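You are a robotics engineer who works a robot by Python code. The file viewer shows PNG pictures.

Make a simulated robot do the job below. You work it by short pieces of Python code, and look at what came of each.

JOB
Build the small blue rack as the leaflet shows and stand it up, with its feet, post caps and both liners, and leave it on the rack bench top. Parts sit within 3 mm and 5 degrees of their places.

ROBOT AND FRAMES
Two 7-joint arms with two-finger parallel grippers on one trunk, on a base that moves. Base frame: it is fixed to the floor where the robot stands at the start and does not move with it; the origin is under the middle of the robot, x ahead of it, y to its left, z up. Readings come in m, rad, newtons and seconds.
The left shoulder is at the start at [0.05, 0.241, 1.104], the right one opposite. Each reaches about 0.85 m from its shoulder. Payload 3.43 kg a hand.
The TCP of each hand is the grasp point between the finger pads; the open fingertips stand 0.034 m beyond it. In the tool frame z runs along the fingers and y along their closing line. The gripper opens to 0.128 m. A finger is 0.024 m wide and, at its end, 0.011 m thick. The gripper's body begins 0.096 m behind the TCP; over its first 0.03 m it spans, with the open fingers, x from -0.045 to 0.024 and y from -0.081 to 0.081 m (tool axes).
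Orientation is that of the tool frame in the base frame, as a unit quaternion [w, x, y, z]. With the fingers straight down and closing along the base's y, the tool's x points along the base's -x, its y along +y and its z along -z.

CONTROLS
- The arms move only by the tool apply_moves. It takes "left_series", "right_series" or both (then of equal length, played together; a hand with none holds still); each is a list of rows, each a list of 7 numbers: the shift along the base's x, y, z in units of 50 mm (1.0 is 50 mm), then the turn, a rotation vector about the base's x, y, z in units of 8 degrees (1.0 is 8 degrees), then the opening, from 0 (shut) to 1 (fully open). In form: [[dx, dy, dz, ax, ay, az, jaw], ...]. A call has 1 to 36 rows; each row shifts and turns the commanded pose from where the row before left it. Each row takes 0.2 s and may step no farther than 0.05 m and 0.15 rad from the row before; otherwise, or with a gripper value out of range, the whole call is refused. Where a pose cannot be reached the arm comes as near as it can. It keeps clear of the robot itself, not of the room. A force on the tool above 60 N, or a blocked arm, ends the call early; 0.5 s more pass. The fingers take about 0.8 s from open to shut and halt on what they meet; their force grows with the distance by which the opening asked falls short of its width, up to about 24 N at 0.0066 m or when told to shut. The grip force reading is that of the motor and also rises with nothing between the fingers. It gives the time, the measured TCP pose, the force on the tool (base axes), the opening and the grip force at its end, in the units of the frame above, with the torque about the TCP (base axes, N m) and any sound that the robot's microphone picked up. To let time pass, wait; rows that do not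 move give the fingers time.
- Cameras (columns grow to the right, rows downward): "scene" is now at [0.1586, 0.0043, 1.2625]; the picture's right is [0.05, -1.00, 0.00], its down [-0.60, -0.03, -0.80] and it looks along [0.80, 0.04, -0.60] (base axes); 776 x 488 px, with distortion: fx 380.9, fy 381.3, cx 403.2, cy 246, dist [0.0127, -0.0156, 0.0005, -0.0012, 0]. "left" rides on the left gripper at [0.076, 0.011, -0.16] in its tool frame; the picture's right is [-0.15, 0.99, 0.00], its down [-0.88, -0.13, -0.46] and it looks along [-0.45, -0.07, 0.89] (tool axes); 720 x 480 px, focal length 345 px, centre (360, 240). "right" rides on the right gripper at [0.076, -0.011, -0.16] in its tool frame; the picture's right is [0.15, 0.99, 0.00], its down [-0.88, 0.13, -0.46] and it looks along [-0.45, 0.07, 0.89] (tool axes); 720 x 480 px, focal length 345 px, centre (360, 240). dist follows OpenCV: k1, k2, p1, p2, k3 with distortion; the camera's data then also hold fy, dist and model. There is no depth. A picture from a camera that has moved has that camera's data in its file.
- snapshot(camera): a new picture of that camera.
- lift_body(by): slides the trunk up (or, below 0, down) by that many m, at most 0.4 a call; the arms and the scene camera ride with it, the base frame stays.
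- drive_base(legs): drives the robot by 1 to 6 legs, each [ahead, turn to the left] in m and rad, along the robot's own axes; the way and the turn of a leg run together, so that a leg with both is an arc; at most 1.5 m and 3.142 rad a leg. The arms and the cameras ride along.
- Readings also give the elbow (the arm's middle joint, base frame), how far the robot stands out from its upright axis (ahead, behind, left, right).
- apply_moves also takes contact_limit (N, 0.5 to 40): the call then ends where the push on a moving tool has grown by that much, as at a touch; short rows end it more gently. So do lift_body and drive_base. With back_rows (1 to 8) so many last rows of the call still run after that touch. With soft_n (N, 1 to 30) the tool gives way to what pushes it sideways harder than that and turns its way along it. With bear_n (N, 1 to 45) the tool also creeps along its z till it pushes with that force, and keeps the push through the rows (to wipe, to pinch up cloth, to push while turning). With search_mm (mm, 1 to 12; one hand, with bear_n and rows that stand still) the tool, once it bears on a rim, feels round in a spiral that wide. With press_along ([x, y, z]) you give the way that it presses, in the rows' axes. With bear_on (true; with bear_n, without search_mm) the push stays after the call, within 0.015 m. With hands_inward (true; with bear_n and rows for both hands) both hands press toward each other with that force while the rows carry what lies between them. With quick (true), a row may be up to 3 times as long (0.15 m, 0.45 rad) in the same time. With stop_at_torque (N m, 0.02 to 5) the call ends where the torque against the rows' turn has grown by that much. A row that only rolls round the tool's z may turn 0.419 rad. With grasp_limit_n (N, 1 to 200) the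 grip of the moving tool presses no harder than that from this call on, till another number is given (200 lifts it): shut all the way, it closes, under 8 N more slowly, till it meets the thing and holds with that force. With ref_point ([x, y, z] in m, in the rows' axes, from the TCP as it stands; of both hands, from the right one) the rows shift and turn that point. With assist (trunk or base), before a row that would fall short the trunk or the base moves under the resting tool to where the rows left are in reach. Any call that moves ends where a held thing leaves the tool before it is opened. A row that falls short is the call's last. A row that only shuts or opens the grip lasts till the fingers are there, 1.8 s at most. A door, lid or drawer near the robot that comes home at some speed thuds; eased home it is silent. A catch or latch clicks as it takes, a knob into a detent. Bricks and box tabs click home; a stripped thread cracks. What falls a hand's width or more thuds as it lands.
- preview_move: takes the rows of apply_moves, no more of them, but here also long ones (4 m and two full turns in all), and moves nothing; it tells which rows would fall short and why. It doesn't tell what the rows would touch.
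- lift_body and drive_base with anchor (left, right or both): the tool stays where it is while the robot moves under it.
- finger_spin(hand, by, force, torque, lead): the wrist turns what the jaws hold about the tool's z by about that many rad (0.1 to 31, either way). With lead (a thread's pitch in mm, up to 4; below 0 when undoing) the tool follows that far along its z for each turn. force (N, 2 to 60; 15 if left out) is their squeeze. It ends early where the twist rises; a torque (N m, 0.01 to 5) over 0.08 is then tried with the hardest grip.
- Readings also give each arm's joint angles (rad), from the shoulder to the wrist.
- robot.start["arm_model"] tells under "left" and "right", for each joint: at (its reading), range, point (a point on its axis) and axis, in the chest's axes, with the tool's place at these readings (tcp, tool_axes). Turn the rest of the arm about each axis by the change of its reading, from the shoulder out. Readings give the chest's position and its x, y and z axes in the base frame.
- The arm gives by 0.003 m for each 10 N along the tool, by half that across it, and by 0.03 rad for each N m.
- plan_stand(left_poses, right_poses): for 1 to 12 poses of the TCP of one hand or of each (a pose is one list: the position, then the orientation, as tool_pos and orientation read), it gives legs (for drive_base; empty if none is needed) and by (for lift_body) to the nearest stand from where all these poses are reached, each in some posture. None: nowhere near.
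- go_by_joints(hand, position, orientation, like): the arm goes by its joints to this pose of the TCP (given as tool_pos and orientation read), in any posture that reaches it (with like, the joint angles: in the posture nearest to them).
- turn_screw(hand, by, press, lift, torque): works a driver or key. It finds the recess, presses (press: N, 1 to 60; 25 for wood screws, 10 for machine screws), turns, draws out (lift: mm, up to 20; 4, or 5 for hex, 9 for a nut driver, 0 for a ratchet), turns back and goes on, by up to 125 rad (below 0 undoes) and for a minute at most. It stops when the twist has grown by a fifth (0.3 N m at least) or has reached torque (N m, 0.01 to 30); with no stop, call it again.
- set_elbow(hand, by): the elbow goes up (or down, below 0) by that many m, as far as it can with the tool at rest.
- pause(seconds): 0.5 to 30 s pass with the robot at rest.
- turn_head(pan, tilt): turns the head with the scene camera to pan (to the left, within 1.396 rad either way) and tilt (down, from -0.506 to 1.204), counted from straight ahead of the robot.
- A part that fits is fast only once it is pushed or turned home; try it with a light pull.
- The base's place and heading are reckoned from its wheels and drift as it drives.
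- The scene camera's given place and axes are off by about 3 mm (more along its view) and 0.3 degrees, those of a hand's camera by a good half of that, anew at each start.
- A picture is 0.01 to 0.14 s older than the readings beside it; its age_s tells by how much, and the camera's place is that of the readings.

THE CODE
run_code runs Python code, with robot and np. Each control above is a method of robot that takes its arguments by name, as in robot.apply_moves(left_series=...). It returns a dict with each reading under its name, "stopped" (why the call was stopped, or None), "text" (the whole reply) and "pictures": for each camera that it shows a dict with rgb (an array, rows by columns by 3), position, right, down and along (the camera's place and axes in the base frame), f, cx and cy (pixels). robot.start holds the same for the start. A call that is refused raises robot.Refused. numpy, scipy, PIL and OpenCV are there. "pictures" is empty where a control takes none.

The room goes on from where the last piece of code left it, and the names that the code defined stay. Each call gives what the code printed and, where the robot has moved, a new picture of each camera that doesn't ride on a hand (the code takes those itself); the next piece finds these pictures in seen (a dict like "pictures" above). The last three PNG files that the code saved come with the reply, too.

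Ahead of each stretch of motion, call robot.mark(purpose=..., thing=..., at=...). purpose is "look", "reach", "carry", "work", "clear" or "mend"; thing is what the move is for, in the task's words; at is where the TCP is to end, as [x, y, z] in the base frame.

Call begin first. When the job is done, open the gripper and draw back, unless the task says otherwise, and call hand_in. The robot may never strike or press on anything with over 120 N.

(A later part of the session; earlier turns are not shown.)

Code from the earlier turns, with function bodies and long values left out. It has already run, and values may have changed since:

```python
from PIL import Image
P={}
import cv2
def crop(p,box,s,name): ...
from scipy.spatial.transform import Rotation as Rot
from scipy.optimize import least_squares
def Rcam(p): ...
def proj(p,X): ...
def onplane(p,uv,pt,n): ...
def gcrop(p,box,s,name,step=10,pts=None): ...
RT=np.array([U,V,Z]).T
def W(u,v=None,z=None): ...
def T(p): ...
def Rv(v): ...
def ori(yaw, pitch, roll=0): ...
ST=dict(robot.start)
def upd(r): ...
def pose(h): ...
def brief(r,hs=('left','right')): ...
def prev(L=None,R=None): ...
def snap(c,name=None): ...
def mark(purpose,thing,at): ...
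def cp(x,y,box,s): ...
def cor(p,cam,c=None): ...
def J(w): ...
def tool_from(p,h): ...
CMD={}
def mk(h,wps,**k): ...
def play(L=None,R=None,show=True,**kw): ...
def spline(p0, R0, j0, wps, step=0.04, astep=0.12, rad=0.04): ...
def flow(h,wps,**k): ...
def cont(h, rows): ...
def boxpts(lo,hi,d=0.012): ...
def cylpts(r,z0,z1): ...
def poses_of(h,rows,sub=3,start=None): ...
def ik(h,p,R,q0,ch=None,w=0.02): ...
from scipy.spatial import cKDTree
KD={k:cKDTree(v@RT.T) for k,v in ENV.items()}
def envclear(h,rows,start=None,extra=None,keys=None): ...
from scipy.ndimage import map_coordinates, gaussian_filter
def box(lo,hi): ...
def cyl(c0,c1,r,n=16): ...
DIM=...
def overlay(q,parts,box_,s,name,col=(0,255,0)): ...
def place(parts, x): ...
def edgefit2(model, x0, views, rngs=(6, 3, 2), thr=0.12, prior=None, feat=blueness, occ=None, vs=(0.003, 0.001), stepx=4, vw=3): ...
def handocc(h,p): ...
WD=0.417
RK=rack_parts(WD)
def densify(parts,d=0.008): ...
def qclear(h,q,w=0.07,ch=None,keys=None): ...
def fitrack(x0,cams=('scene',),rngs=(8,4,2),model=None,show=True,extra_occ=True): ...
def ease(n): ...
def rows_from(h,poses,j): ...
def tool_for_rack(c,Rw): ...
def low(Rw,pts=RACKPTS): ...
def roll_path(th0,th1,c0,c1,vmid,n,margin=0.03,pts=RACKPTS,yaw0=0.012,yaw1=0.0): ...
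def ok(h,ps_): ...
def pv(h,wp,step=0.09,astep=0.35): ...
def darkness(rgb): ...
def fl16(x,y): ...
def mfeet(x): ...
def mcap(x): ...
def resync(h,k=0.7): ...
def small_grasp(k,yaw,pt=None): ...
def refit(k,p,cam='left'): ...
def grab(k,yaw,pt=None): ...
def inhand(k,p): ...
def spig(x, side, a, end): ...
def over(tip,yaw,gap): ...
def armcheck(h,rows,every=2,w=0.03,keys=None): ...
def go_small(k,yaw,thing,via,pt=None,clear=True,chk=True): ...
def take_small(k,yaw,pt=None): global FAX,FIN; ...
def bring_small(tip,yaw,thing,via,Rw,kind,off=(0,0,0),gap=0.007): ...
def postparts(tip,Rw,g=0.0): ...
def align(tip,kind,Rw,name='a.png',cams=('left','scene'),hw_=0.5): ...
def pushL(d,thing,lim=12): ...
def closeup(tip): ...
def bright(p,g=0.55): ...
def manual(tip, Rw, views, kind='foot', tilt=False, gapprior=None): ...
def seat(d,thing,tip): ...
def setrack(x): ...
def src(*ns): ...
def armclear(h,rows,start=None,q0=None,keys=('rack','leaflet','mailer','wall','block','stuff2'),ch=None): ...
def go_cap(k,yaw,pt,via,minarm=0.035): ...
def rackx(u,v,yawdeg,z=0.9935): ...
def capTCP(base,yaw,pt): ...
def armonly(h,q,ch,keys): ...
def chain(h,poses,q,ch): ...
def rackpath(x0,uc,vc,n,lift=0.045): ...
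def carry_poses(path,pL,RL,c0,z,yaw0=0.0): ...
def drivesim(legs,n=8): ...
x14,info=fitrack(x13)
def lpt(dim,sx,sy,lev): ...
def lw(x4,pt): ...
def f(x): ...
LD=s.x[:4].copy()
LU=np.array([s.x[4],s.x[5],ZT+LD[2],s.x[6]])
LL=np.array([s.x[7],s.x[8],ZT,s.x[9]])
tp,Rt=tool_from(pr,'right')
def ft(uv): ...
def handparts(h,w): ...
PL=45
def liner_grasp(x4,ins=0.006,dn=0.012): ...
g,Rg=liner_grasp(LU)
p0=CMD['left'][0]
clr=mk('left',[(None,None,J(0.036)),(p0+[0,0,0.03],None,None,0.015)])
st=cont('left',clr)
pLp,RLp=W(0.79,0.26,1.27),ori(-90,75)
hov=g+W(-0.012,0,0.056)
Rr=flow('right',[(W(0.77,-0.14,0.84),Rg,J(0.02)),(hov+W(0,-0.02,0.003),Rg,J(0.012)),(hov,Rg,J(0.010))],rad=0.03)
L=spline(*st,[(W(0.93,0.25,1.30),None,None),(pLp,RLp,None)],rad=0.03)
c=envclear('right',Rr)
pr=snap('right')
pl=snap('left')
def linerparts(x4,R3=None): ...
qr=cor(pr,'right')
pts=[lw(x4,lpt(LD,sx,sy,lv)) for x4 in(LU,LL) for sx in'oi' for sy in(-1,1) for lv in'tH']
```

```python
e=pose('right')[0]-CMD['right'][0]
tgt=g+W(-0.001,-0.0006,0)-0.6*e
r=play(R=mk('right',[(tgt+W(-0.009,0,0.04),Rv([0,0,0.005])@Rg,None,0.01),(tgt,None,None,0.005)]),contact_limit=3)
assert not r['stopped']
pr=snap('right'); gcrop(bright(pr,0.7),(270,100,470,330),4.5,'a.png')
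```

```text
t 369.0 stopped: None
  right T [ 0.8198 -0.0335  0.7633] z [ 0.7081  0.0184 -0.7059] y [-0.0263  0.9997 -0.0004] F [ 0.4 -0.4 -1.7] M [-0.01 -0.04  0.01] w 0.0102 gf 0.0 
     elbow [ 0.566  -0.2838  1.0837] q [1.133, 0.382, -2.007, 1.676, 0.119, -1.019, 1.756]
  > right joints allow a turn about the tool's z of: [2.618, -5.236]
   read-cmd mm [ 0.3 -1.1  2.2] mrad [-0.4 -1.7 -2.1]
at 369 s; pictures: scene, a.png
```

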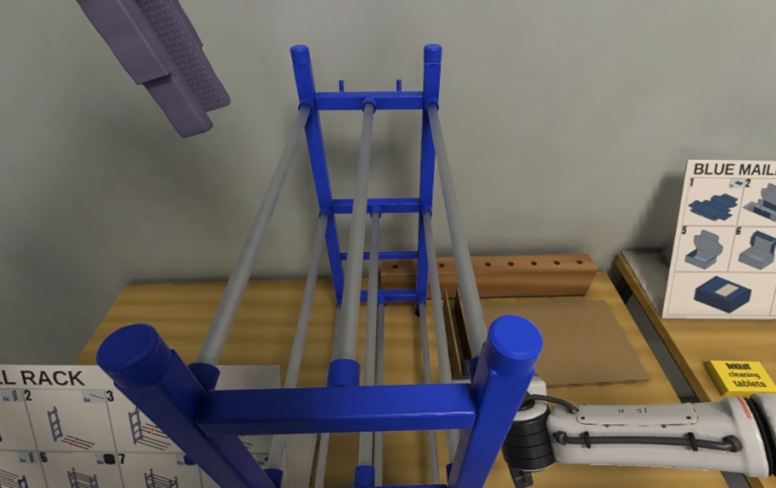

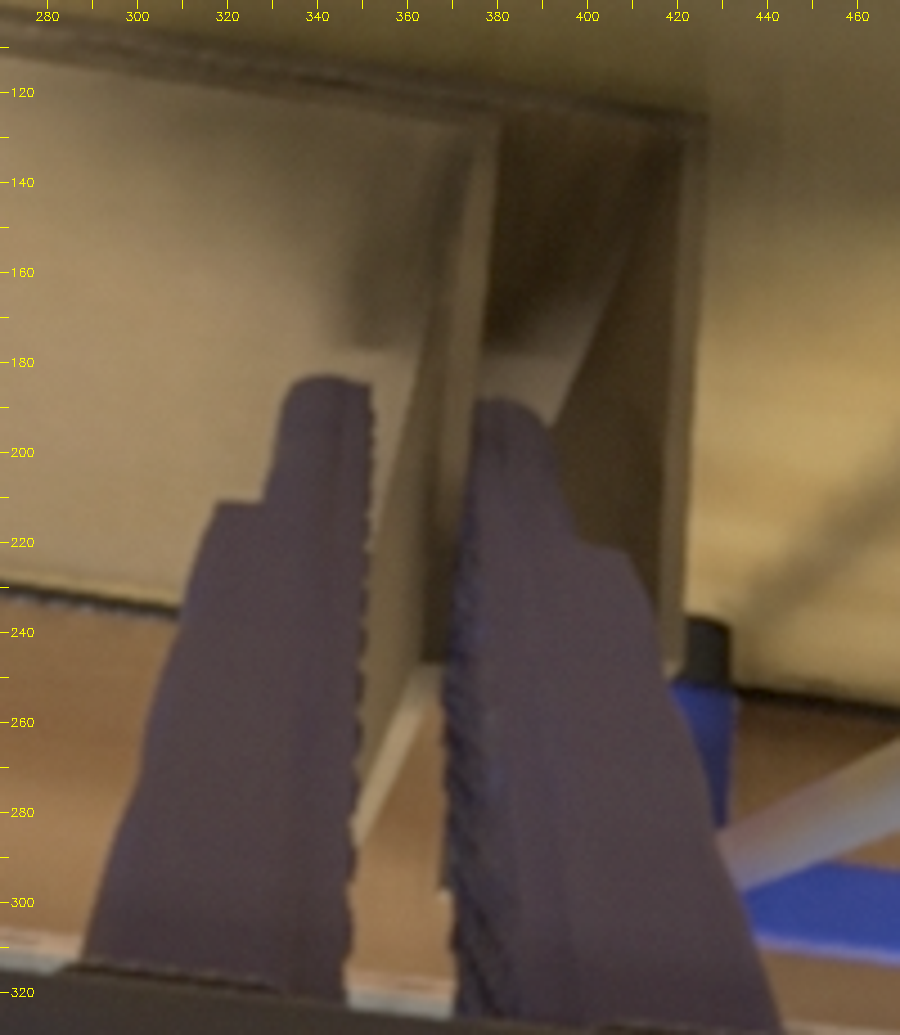

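```python
p0,R0=CMD['right']
r=play(R=mk('right',[(p0+W(0,0.0015,0),None,0.0)])+[[0,0,0,0,0,0,0]])
prA=snap('right'); psA=snap('scene'); plA=snap('left'); tpA,RtA=tool_from(prA,'right')
mark("carry","liner",W(0.619,0.046,0.826))
p0,R0=CMD['right']
r=play(R=mk('right',[(p0+W(-0.001,-0.001,0.008),None,None,0.005),(p0+W(-0.006,-0.004,0.025),None,None,0.01)])+[[0,0,0,0,0,0,0]]*2)
print(ST['right_mean force'])
prB=snap('right')
a=bright(prA,0.7)['rgb'][20:260,0:450]; b=bright(prB,0.7)['rgb'][20:260,0:450]
Image.fromarray(np.vstack([a,b])).resize((1350,1440),Image.BICUBIC).save('a.png')
```

```text
t 369.5 stopped: None
  right T [ 0.8199 -0.0342  0.7624] z [ 0.7081  0.0184 -0.7059] y [-0.0263  0.9997 -0.0004] F [ 1.  -0.5  0.1] M [-0.01  0.04  0.  ] w 0.0023 gf 23.6 
     elbow [ 0.5646 -0.2797  1.0811] q [1.131, 0.379, -2.005, 1.674, 0.119, -1.021, 1.756]
  > right joints allow a turn about the tool's z of: [2.618, -5.236]
   read-cmd mm [ 0.4 -3.2  1.3] mrad [-0.4 -1.7 -2.1]
t 370.8 stopped: None
  right T [ 0.8118 -0.0361  0.788 ] z [ 0.7068  0.0203 -0.7071] y [-0.0271  0.9996  0.0016] F [ 0.2 -0.2 -1. ] M [0.05 0.04 0.01] w 0.0025 gf 24.1 
     elbow [ 0.5671 -0.2903  1.0963] q [1.182, 0.419, -2.002, 1.773, 0.155, -1.065, 1.74]
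  > right joints allow a turn about the tool's z of: [2.618, -5.236]
   read-cmd mm [-1.8 -1.1  1.9] mrad [ 1.6  0.  -1.2]
[-0.08, 0.24, -0.56]
at 371 s; pictures: scene, a.png
```

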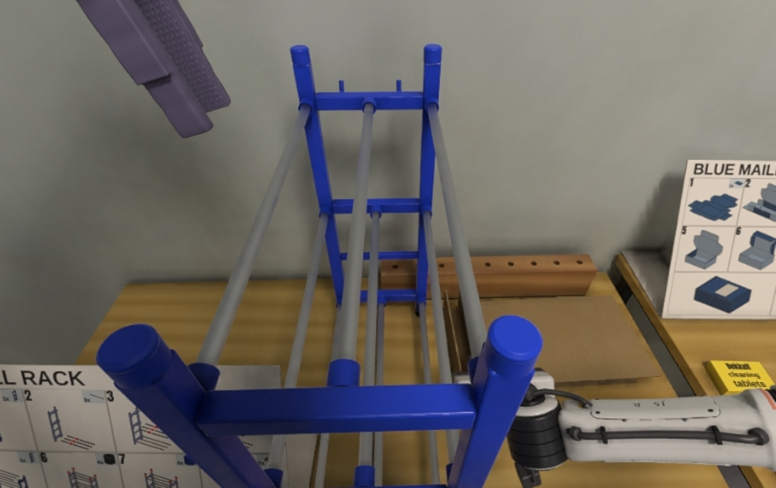

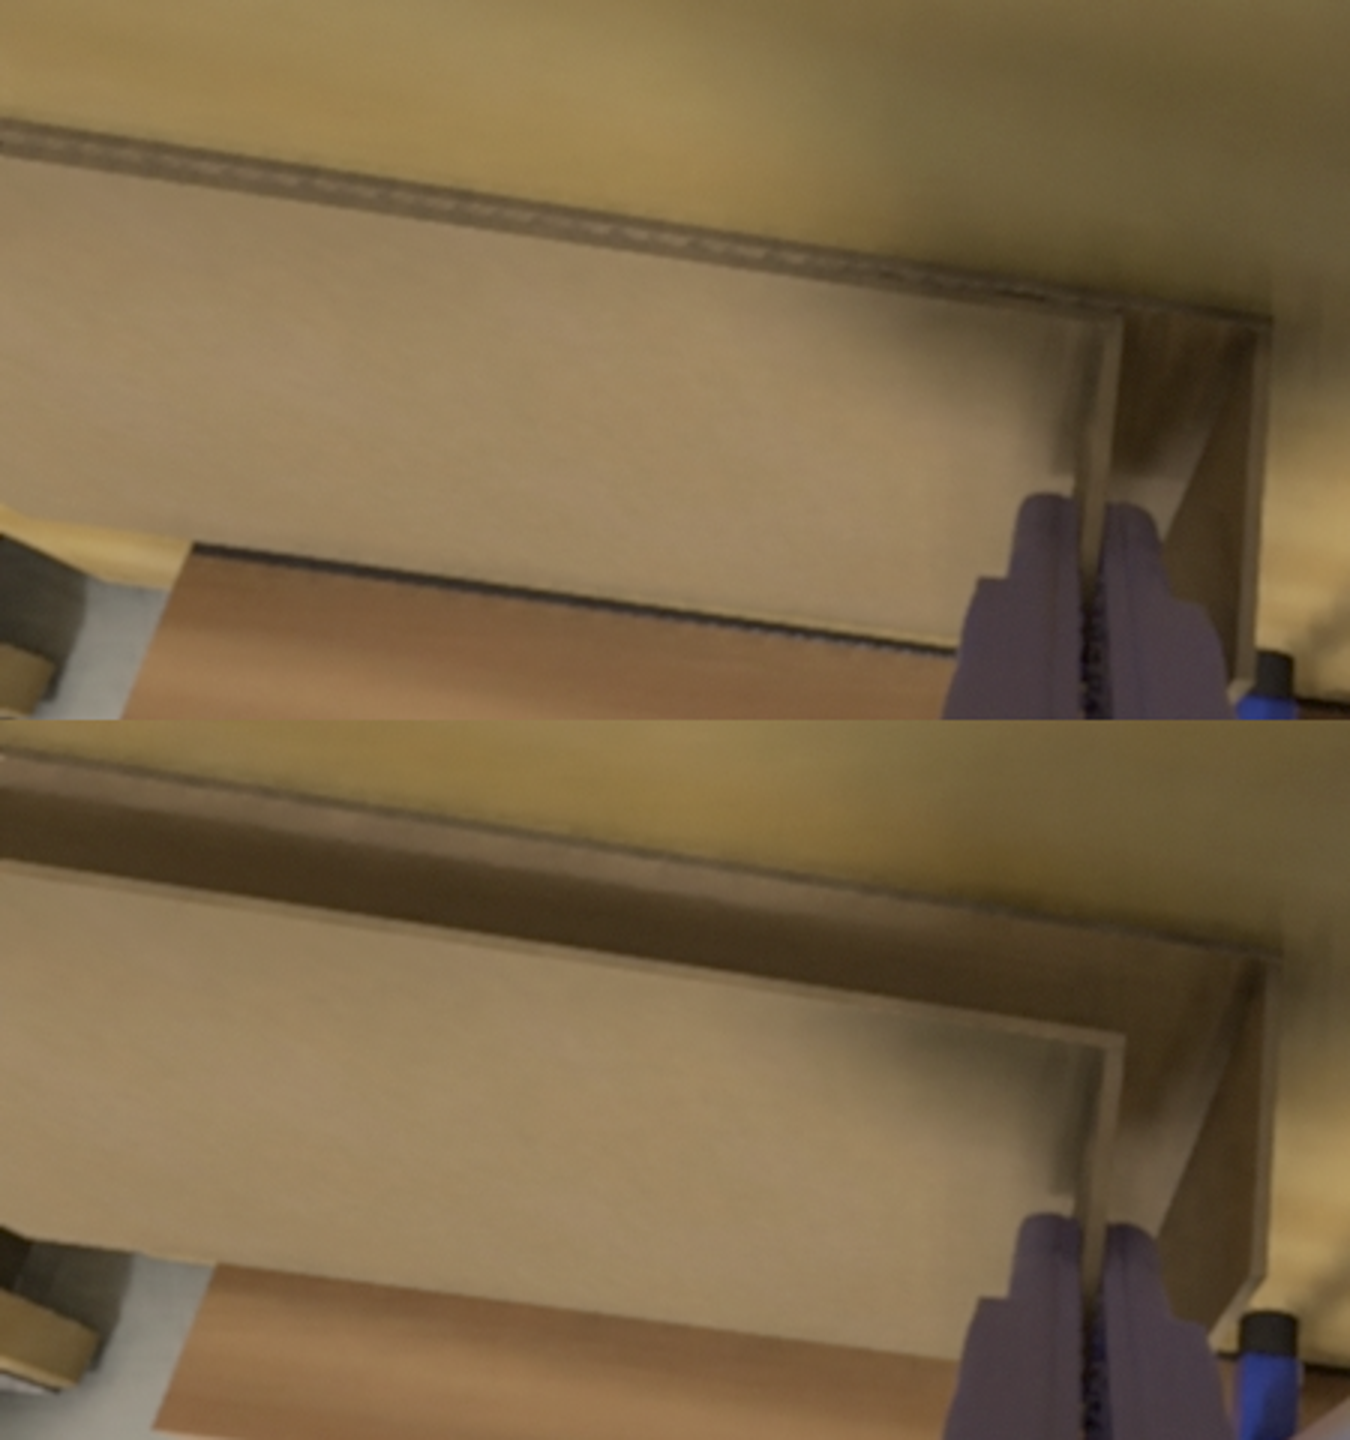

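```python
def set_inhand(x4,tp,Rt):
    global RLin,cLin
    yaw=np.arctan2(*T(Rt[:,1])[[1,0]])+np.pi   # liner's length runs along the tool's -y
    Rl=RT@Rv([0,0,yaw]); corner=lw(x4,lpt(LD,'m',-1,'b')); corner=corner-Rt[:,1]*((corner-tp)@Rt[:,1]-0.0)
    c=corner-Rl@lpt(LD,'m',-1,'b'); c[2]=x4[2]
    RLin=Rt.T@Rl; cLin=Rt.T@(c-tp)
def tool_for_liner(u,v,z,yawdeg,sag=0.009):
    Rl=RT@Rv([0,0,np.radians(yawdeg)])@Rv([0,-sag,0]); Rt=Rl@RLin.T
    return W(u,v,z)+Rl@np.zeros(3)-Rt@cLin+np.array([0,0,sag*0.169]),Rt
set_inhand(LU,tpA,RtA); print(cLin,RLin)
L_,W_,t_,H_=LD
LPTS=np.vstack([boxpts([-L_/2,-W_/2,0],[L_/2,W_/2,t_],0.008),boxpts([-L_/2,-W_/2,0],[-L_/2+t_,W_/2,H_],0.008)])
def linerKD(x4): return cKDTree((LPTS@Rv([0,0,x4[3]]).T+np.array(x4[:3]))@RT.T)
KD['tabs']=linerKD(LL)
HL=LPTS@RLin.T+cLin
x15,info=fitrack(x14); setrack(x15); ry=np.degrees(Rot.from_matrix(Rv(x15[3:6])@Rv(rackx(0,0,-90)[3:6]).T).as_rotvec()[2]); print(ry)
y0=np.degrees(LU[3]); zb=0.7695
wps=[(0.882,-0.208,0.765,y0+7),(0.855,-0.203,0.80,y0+25),(0.81,-0.15,0.805,y0+58),(0.788,-0.075,0.80,ry),(x15[0],x15[1],zb+0.014,ry)]
wpR=[(*tool_for_liner(*w),None) for w in wps]
Rr=flow('right',wpR,step=0.03,astep=0.09,rad=0.03); print(len(Rr),[T(w[0]).round(3) for w in wpR])
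print(envclear('right',Rr,keys=('rack','wall','block','mailer','stuff2','bench2')))
def heldclear(rows,keys=('rack','wall','block','mailer','stuff2','bench2','tabs','leaflet')):
    best={}
    for i,(p_,R_,j) in enumerate(poses_of('right',rows,sub=2)):
        Xw=HL@R_.T+p_
        for k in keys:
            d=KD[k].query(Xw,distance_upper_bound=0.1)[0].min()
            if d<best.get(k,(0.1,))[0]: best[k]=(round(float(d),3),i)
    return best
print(heldclear(Rr)); print(armclear('right',Rr,keys=('rack','stuff2','bench2','mailer'))); prev(R=Rr)
q=np.array(ST['right_joint angles'])
for p_,R_,j in poses_of('right',Rr,sub=1):
    q,_,_=ik('right',p_,R_,q); print(q.round(2),end=' | ')
```

```text
[-0.0214 -0.1677  0.1004] [[-0.001  -0.7078 -0.7064]
 [-1.     -0.      0.0014]
 [-0.001   0.7064 -0.7078]]
rack [ 0.787   0.1316  0.9941 -1.2049  1.2205 -1.2156] moved [ 0.1 -0.   0.   1.  -0.3 -0.9] [400] [0.32]
-0.6692739135247897
25 [array([ 0.772, -0.054,  0.821]), array([ 0.703, -0.091,  0.856]), array([ 0.622, -0.138,  0.861]), array([ 0.619, -0.159,  0.856]), array([0.618, 0.047, 0.84 ])]
{'rack': (0.01, 'fing'), 'table': (0.06, 'fing')}
{'rack': (0.013, 49), 'wall': (0.071, 16), 'block': (0.016, 8), 'mailer': (0.055, 3), 'stuff2': (0.043, 8), 'bench2': (0.024, 3), 'tabs': (0.016, 6), 'leaflet': (0.019, 49)}
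({'rack': (0.067, 'fore', 0)}, np.float64(0.0003), array([ 1.6 ,  0.55, -2.39,  2.05,  2.07, -0.13, -1.03]))
25 rows: every row is in reach
[ 1.22  0.5  -2.03  1.9   0.14 -1.05  1.71] | [ 1.27  0.59 -2.06  2.01  0.12 -1.03  1.67] | [ 1.31  0.69 -2.1   2.1   0.09 -0.96  1.62] | [ 1.36  0.79 -2.15  2.18  0.06 -0.87  1.56] | [ 1.41  0.89 -2.2   2.23  0.04 -0.76  1.48] | [ 1.47  0.97 -2.26  2.26  0.03 -0.64  1.4 ] | [ 1.53  1.04 -2.33  2.27  0.03 -0.51  1.32] | [ 1.61  1.08 -2.42  2.26  0.03 -0.39  1.24] | [ 1.71  1.11 -2.53  2.25  0.04 -0.26  1.17] | [ 1.75  1.17 -2.57  2.23  0.35 -0.15  0.77] | [ 1.77  1.23 -2.57  2.21  1.31 -0.12 -0.29] | [ 1.61  1.32 -2.35  2.17  1.83 -0.27 -0.91] | [ 1.55  1.33 -2.27  2.13  2.03 -0.38 -1.17] | [ 1.52  1.32 -2.21  2.07  2.14 -0.47 -1.33] | [ 1.5   1.29 -2.17  2.02  2.22 -0.56 -1.45] | [ 1.49  1.27 -2.14  1.96  2.27 -0.65 -1.55] | [ 1.48  1.23 -2.12  1.91  2.3  -0.74 -1.64] | [ 1.47  1.19 -2.11  1.88  2.31 -0.79 -1.68] | [ 1.47  1.15 -2.12  1.91  2.29 -0.73 -1.63] | [ 1.47  1.09 -2.14  1.96  2.24 -0.64 -1.54] | [ 1.48  1.02 -2.17  2.    2.2  -0.56 -1.45] | [ 1.49  0.93 -2.21  2.02  2.15 -0.46 -1.34] | [ 1.52  0.83 -2.26  2.04  2.1  -0.37 -1.23] | [ 1.55  0.7  -2.32  2.05  2.07 -0.26 -1.12] | [ 1.6   0.55 -2.39  2.05  2.07 -0.13 -1.03] |
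at 371 s; pictures: scene
```

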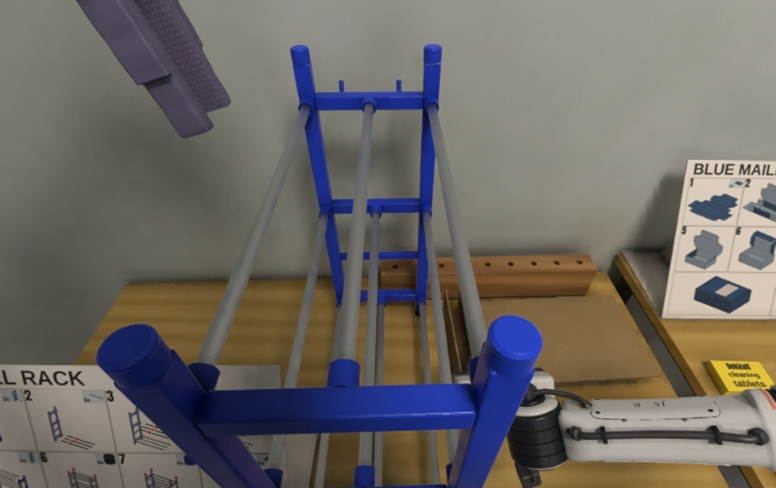

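```python
r=upd(robot.set_elbow(hand='right',by=-0.11)); brief(r,['right']); print(qclear('right',ST['right_joint angles'],0.003), T(pose('right')[0]-CMD['right'][0]))
wps=[(0.872,-0.208,0.765,y0+6),(0.845,-0.203,0.803,y0+25),(0.81,-0.15,0.807,y0+58),(0.788,-0.075,0.803,ry),(x15[0],x15[1]-0.003,zb+0.015,ry)]
wpR=[(*tool_for_liner(*w),None) for w in wps]
Rr=flow('right',wpR,step=0.03,astep=0.09,rad=0.03)
print(envclear('right',Rr[:-3],keys=('rack','wall','block','mailer','stuff2','bench2')),heldclear(Rr),armclear('right',Rr,keys=('rack','stuff2','bench2','mailer'))); prev(R=Rr)
q=np.array(ST['right_joint angles'])
for p_,R_,j in poses_of('right',Rr,sub=1):
    q,_,_=ik('right',p_,R_,q); print(q[2:].round(2),end=' | ')
```

```text
t 372.2 stopped: None
  right T [ 0.8121 -0.0366  0.788 ] z [ 0.7068  0.0177 -0.7072] y [-0.0245  0.9997  0.0005] F [ 0.3 -0.6 -0.1] M [0.05 0.06 0.04] w 0.0025 gf 23.5 
     elbow [ 0.4714 -0.2839  0.9887] q [0.63, 0.466, -1.325, 1.772, 0.016, -1.108, 1.161]
{'tabs': (0.016, 'fing'), 'rack': (0.039, 'wrist')} [-0.0015 -0.0017  0.0019]
{'rack': (0.037, 'body'), 'table': (0.059, 'fing')} {'rack': (0.015, 49), 'wall': (0.077, 18), 'block': (0.023, 17), 'mailer': (0.055, 2), 'stuff2': (0.043, 8), 'bench2': (0.025, 4), 'tabs': (0.016, 6), 'leaflet': (0.022, 49)} ({'rack': (0.064, 'fore', 0)}, np.float64(0.0), array([ 1.04,  0.8 , -1.72,  2.05,  1.5 , -0.63, -0.75]))
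25 rows: every row is in reach
[-1.34  1.9   0.03 -1.12  1.13] | [-1.34  2.01  0.06 -1.13  1.11] | [-1.35  2.11  0.1  -1.06  1.05] | [-1.37  2.19  0.16 -0.98  0.99] | [-1.39  2.25  0.22 -0.88  0.92] | [-1.42  2.29  0.29 -0.76  0.83] | [-1.46  2.3   0.39 -0.64  0.71] | [-1.52  2.29  0.51 -0.53  0.54] | [-1.6   2.27  0.7  -0.43  0.32] | [-1.68  2.25  0.97 -0.37  0.  ] | [-1.72  2.22  1.32 -0.35 -0.4 ] | [-1.69  2.19  1.62 -0.4  -0.75] | [-1.66  2.15  1.82 -0.48 -1.  ] | [-1.63  2.09  1.94 -0.56 -1.17] | [-1.61  2.04  2.02 -0.66 -1.3 ] | [-1.59  1.98  2.07 -0.75 -1.4 ] | [-1.58  1.93  2.1  -0.84 -1.49] | [-1.57  1.89  2.11 -0.91 -1.54] | [-1.58  1.92  2.07 -0.88 -1.49] | [-1.61  1.96  2.   -0.82 -1.39] | [-1.63  2.    1.92 -0.77 -1.28] | [-1.66  2.03  1.82 -0.72 -1.16] | [-1.69  2.04  1.72 -0.68 -1.02] | [-1.71  2.05  1.61 -0.64 -0.89] | [-1.72  2.05  1.5  -0.63 -0.75] |
at 372 s; pictures: scene
```

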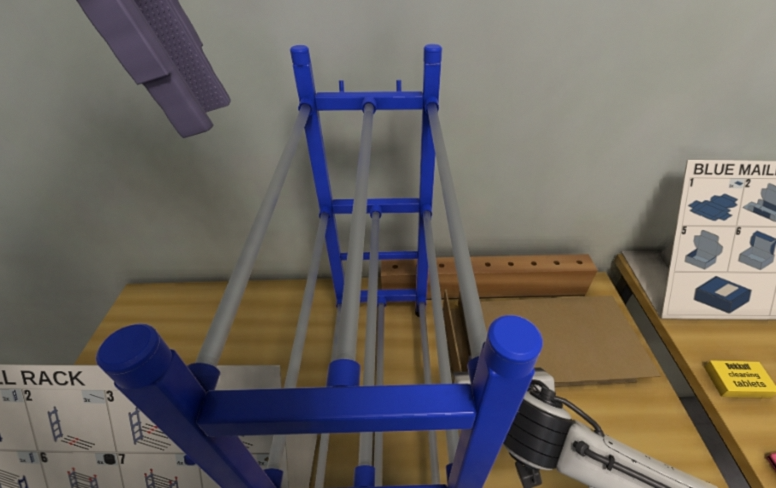

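```python
wps[-1]=(x15[0],x15[1]-0.04,zb+0.019,ry)
wpR=[(*tool_for_liner(*w),None) for w in wps]
Rr=flow('right',wpR,step=0.03,astep=0.09,rad=0.03)
r=play(R=Rr)
def cur_liner():
    p_,R_=pose('right'); Rl=R_@RLin@Rv([0,0.009,0]); c=p_+R_@cLin-[0,0,0.009*0.169]; return T(c),RT.T@Rl
c,Rl=cur_liner(); pl=snap('left'); pr=snap('right'); ps=snap('scene')
overlay(cor(bright(pl,0.8),'left'),linerparts(c,Rl),(180,0,560,260),3.6,'a.png')
overlay(cor(bright(pr,0.8),'right'),linerparts(c,Rl),(0,0,720,340),1.9,'b.png')
```

```text
t 378.2 stopped: None
  right T [0.6175 0.0056 0.8439] z [ 0.0169  0.7046 -0.7094] y [-0.9998  0.0156 -0.0082] F [0.  0.1 0.1] M [-0.05  0.09  0.03] w 0.0025 gf 24.3 
     elbow [ 0.4622 -0.395   1.1299] q [1.164, 0.904, -1.824, 2.065, 1.691, -0.586, -0.93]
  > right joints allow a turn about the tool's z of: [4.712, -2.094]
   read-cmd mm [-0.4 -1.9 -0.8] mrad [-2.4 -0.6 -4. ]
at 378 s; pictures: scene, a.png, b.png
```

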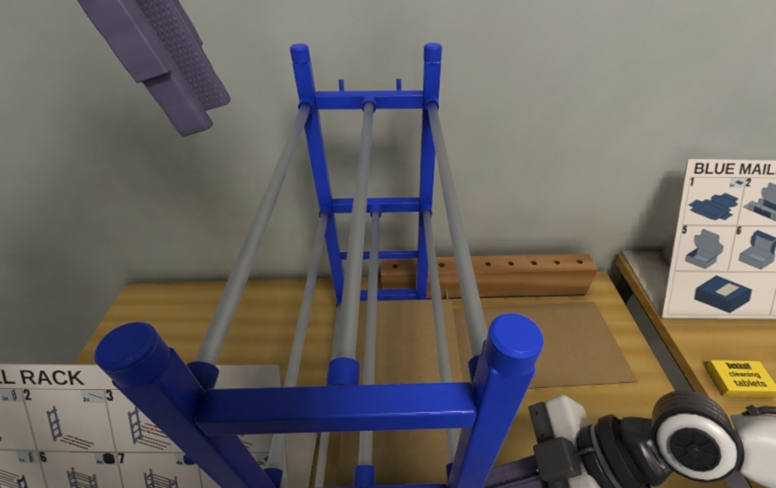

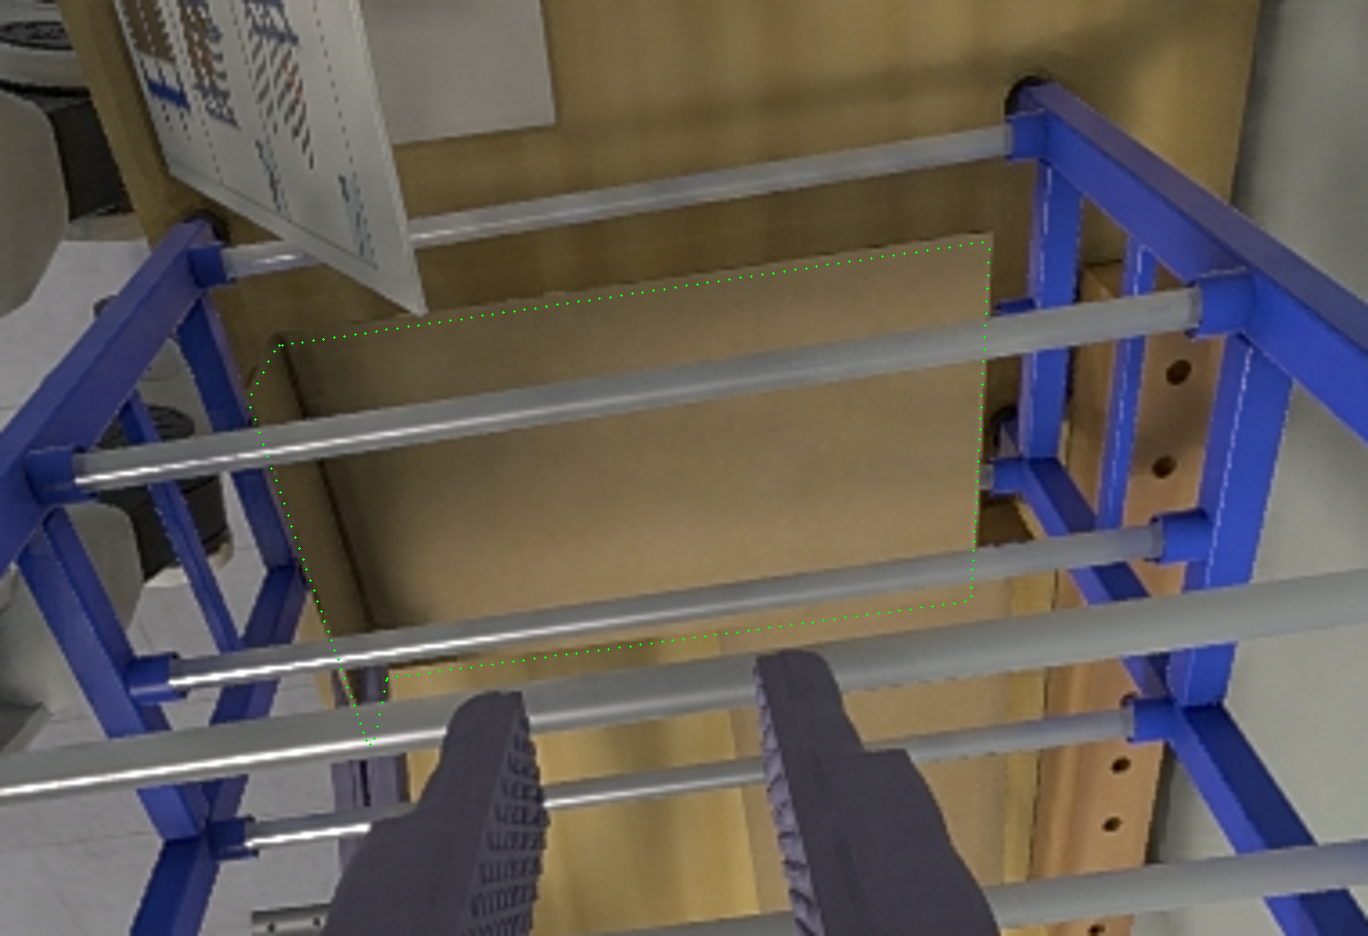

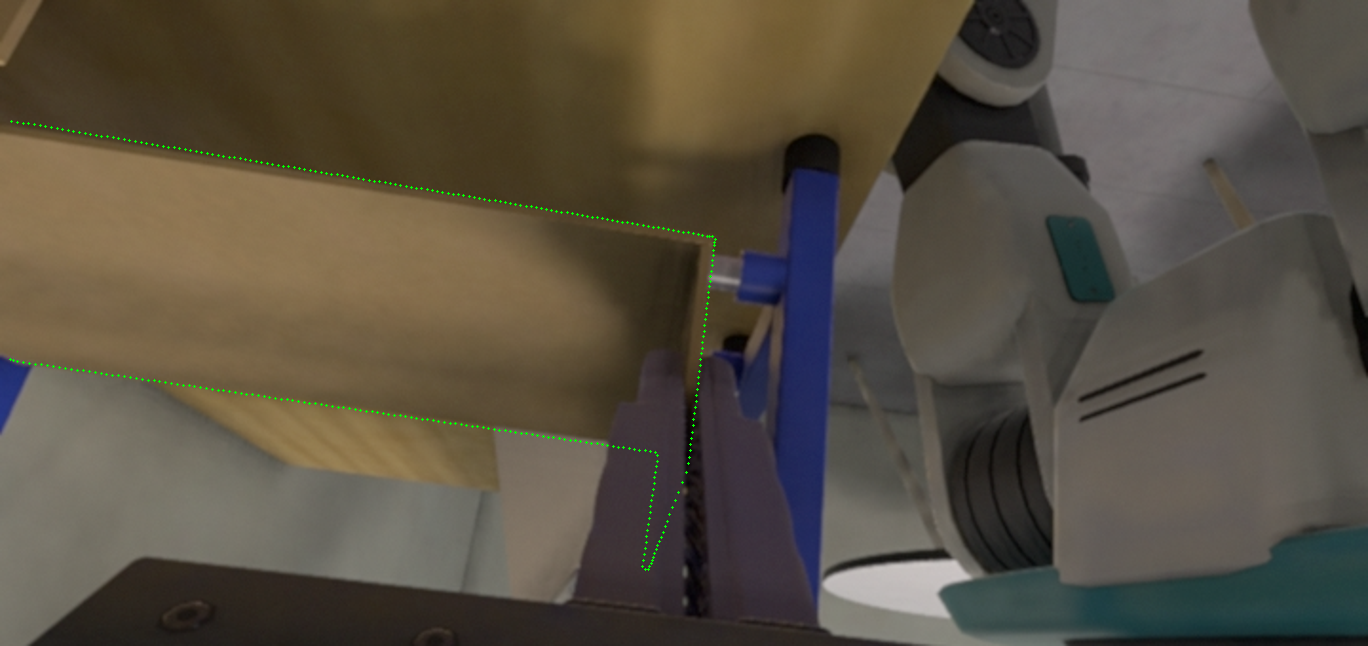

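```python
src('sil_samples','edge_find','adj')
CAPS=[cyl([a*0.082,-0.224,s*WD/2],[a*0.082,-0.2395,s*WD/2],0.0107,20) for a in(-1,1) for s in(-1,1)]
print(len(RK),DIM)
```

```text
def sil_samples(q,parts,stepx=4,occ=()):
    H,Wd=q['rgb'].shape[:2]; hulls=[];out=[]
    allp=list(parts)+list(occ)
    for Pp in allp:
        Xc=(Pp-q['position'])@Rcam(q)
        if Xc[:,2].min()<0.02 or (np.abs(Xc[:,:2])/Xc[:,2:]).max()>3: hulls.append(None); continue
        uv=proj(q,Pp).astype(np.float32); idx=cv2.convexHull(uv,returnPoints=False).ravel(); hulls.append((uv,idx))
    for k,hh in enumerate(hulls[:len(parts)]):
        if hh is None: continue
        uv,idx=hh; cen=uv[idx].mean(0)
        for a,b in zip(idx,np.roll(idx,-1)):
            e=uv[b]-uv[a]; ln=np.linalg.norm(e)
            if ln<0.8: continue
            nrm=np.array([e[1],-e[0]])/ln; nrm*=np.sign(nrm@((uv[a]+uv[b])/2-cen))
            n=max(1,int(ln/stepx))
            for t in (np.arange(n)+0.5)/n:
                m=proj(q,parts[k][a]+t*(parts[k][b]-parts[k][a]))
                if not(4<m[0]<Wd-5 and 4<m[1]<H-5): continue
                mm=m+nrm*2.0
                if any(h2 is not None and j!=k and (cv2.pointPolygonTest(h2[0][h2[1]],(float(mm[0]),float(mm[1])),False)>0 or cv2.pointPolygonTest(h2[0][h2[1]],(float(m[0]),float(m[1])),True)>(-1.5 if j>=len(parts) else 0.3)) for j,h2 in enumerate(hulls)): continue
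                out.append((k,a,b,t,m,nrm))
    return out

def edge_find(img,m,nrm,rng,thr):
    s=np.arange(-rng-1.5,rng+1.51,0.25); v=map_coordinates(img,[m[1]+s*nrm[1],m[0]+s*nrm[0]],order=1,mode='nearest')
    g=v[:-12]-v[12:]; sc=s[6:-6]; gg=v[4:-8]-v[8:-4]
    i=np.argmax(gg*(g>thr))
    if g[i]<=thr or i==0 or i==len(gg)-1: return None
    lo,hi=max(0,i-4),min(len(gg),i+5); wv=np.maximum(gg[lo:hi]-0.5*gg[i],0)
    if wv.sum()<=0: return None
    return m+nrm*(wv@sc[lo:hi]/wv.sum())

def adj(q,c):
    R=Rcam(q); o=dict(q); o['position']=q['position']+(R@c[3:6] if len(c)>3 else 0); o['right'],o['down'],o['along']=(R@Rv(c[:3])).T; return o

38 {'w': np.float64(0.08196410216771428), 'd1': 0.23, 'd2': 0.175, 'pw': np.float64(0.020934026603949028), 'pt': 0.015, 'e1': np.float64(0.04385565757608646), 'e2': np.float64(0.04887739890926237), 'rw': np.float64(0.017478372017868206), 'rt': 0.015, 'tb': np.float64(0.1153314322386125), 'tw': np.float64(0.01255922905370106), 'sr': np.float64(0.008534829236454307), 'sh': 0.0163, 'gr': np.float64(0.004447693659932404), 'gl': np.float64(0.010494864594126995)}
at 378 s; pictures: none, as the robot has not moved
```

```python
def cut(c0,c1,r,n=6):
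    c0,c1=np.array(c0,float),np.array(c1,float); return [cyl(c0+(c1-c0)*i/n,c0+(c1-c0)*(i+1)/n,r,10) for i in range(n)]
RODS=[p_ for a in(-0.082,0,0.082) for b in(0.23,0,-0.175) for p_ in cut([a,b,-0.185],[a,b,0.185],0.006)]
LEAF=[np.array([W(0.575,0.243,0.703),W(0.74,0.243,0.96),W(0.74,0.67,0.96),W(0.575,0.67,0.703)])]
def register(pics,cams,xr,linocc):
    oc=handocc('right',pics[cams.index('right')])+handocc('left',pics[cams.index('left')]); out=[]
    for p_,c in zip(pics,cams):
        q=cor(p_,c); parts=place(RK+CAPS,xr)
        y,info=edgefit2(lambda y:parts,np.zeros(1),[q],rngs=(10,6,3,2),occ=[oc+place(RODS,xr)+linocc+LEAF],vs=(0.006,0.003),stepx=3,prior=lambda y:y)
        print(c,info['n'],info['med'],(info['vc']*1000).round(1)); out.append(info['views'][0])
    return out,oc
def hullmask(q,parts,grow=2):
    m=np.zeros(q['rgb'].shape[:2],np.uint8)
    for Pp in parts:
        Xc=(Pp-q['position'])@Rcam(q)
        if Xc[:,2].min()<0.02 or (np.abs(Xc[:,:2])/Xc[:,2:]).max()>3: continue
        cv2.fillConvexPoly(m,np.round(cv2.convexHull(proj(q,Pp).astype(np.float32))*16).astype(np.int32),1,shift=4)
    return cv2.dilate(m,np.ones((2*grow+1,2*grow+1),np.uint8))
def coledge(img,m,n,rng):
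    s=np.arange(-rng-1,rng+1.01,0.25); t=np.array([-n[1],n[0]])
    v=np.mean([[map_coordinates(img[...,c],[m[1]+s*n[1]+k*t[1],m[0]+s*n[0]+k*t[0]],order=1,mode='nearest') for c in range(3)] for k in(-1.5,-0.5,0.5,1.5)],axis=0)
    g=np.linalg.norm(v[:,4:]-v[:,:-4],axis=0); sc=s[2:-2]; i=np.argmax(g)
    if i<2 or i>len(g)-3 or g[i]<4: return None
    lo,hi=max(0,i-4),min(len(g),i+5); w=np.maximum(g[lo:hi]-0.5*g[i],0); return m+n*(w@sc[lo:hi]/w.sum())
EDG=dict(left=(('i',1,'t'),('e',1,'t')),right=(('i',-1,'t'),('e',-1,'t')),rightb=(('i',-1,'b'),('e',-1,'b')),end=(('e',-1,'t'),('e',1,'t')),crease=(('i',-1,'t'),('i',1,'t')),tabo=(('o',-1,'H'),('o',1,'H')),tabv=(('o',-1,'b'),('o',-1,'H')),tabi=(('i',-1,'t'),('i',-1,'H')),foot=(('o',-1,'b'),('o',1,'b')))
def fitliner(views,edges,occs,c,Rl,sig,rngs=(5,3,2),dimfree=False):
    y=np.zeros(8); imgs=[q['rgb'].astype(np.float32) for q in views]; masks=[hullmask(q,o) for q,o in zip(views,occs)]
    def pts(y,X): return ((X*[1+y[6]/LD[0],1+y[7]/LD[1],1])@(Rv(y[3:6])@Rl).T+c+y[:3])@RT.T
    for rng in rngs:
        data=[]
        for q,img,mk_,es in zip(views,imgs,masks,edges):
            o=[]
            for en in es:
                a,b=[lpt(LD,*k) for k in EDG[en]]; ts=np.linspace(0.03,0.97,40 if np.linalg.norm(a-b)>0.1 else 15); X=a+ts[:,None]*(b-a); Xw=pts(y,X); uv=proj(q,Xw); d=np.gradient(uv,axis=0)
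                for Xi,Xwi,m,di in zip(X,Xw,uv,d):
                    if (Xwi-q['position'])@q['along']<0.03 or not(6<m[0]<img.shape[1]-7 and 6<m[1]<img.shape[0]-7) or mk_[int(round(m[1])),int(round(m[0]))]: continue
                    n=np.array([-di[1],di[0]])/np.linalg.norm(di); e=coledge(img,m,n,rng)
                    if e is not None: o.append((Xi,e,n,en))
            data.append(o)
        def f(y):
            res=[np.sum((np.atleast_2d(proj(q,pts(y,np.array([d[0] for d in o]))))-np.array([d[1] for d in o]))*np.array([d[2] for d in o]),axis=1) for q,o in zip(views,data) if o]
            rr=np.concatenate(res); fs=0.4 if rng<4 else 1.2
            return np.r_[np.sign(rr)*fs*np.sqrt(np.log1p((rr/fs)**2)),y/np.r_[sig,[0.002 if dimfree else 1e-5]*2]*0.7]
        s=least_squares(f,y,x_scale=0.001); y=s.x
    i=0
    for o in data:
        rr=s.fun[i:i+len(o)]; i+=len(o); names=np.array([d[3] for d in o]); print('   ',{n:(int((names==n).sum()),round(float(np.median(rr[names==n])),2)) for n in dict.fromkeys(names.tolist())})
    return c+y[:3],Rv(y[3:6])@Rl,y
def report(c,Rl,xr,tier):
    Rr=Rv([0,0,np.radians(ry)]); d=Rr.T@(c-np.array([xr[0],xr[1],xr[2]+{0:-0.23,1:0}[tier]+0.006])); rv=Rot.from_matrix(Rr.T@Rl).as_rotvec()
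    print('liner off its place mm',(d*1000).round(1),'mrad',(rv*1000).round(1)); return d,rv
def measure(c,Rl,tier,sig,edges=(('left','end','right'),('rightb','right','tabv','left'),('left','end')),extra=[],dimfree=False,use=(0,1,2)):
    cams=['left','right','scene']; pics=[snap(k) for k in cams]
    vs,oc=register(pics,cams,x15,linerparts(c,Rl)+extra)
    above=[p_ for p_ in place(RODS+RK+CAPS,x15) if p_[:,2].max()>c[2]+0.03]
    occs=[oc+above+LEAF+extra,oc,oc+above+extra]
    c2,R2,y=fitliner([vs[i] for i in use],[edges[i] for i in use],[occs[i] for i in use],c,Rl,sig,dimfree=dimfree); print((y*1000).round(1))
    return c2,R2,vs,occs,report(c2,R2,x15,tier)
c2,R2,vs,occs,(d,rv)=measure(c,Rl,0,[0.01,0.01,0.004,0.01,0.01,0.02],dimfree=True)
report(c,Rl,x15,0)
overlay(bright(vs[0],0.8),linerparts(c2,R2)+place(RK,x15),(200,0,560,240),3.8,'a.png')
overlay(bright(vs[1],0.8),linerparts(c2,R2)+place(RK,x15),(200,50,480,260),4.5,'b.png')
overlay(bright(vs[2],0.8),linerparts(c2,R2)+place(RK,x15),(300,270,500,488),4.5,'c.png')
```

```text
left [816] [0.32] [[-1.1 -2.3 -0.4  1.7  1.1  3.2]]
right [35] [0.17] [[-1.6 -1.3 -0.8 -1.9  1.4  1.2]]
scene [460] [0.3] [[ 0.3  0.2  1.8 -0.3  0.4 -0.3]]
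    {'left': (37, -0.04), 'end': (28, 0.01)}
    {'rightb': (22, 0.16), 'right': (22, -0.35), 'tabv': (7, -0.07), 'left': (36, -0.03)}
    {'left': (7, 0.25), 'end': (18, 0.04)}
[  1.1   3.3   1.2   0.7 -10.2  -1.5  -1.9  -1.5]
liner off its place mm [  1.6 -39.3  18.7] mrad [ -1.5 -10.8  -5.5]
liner off its place mm [  0.5 -42.7  17.5] mrad [-2.3 -0.6 -4. ]
at 378 s; pictures: a.png, b.png, c.png
```

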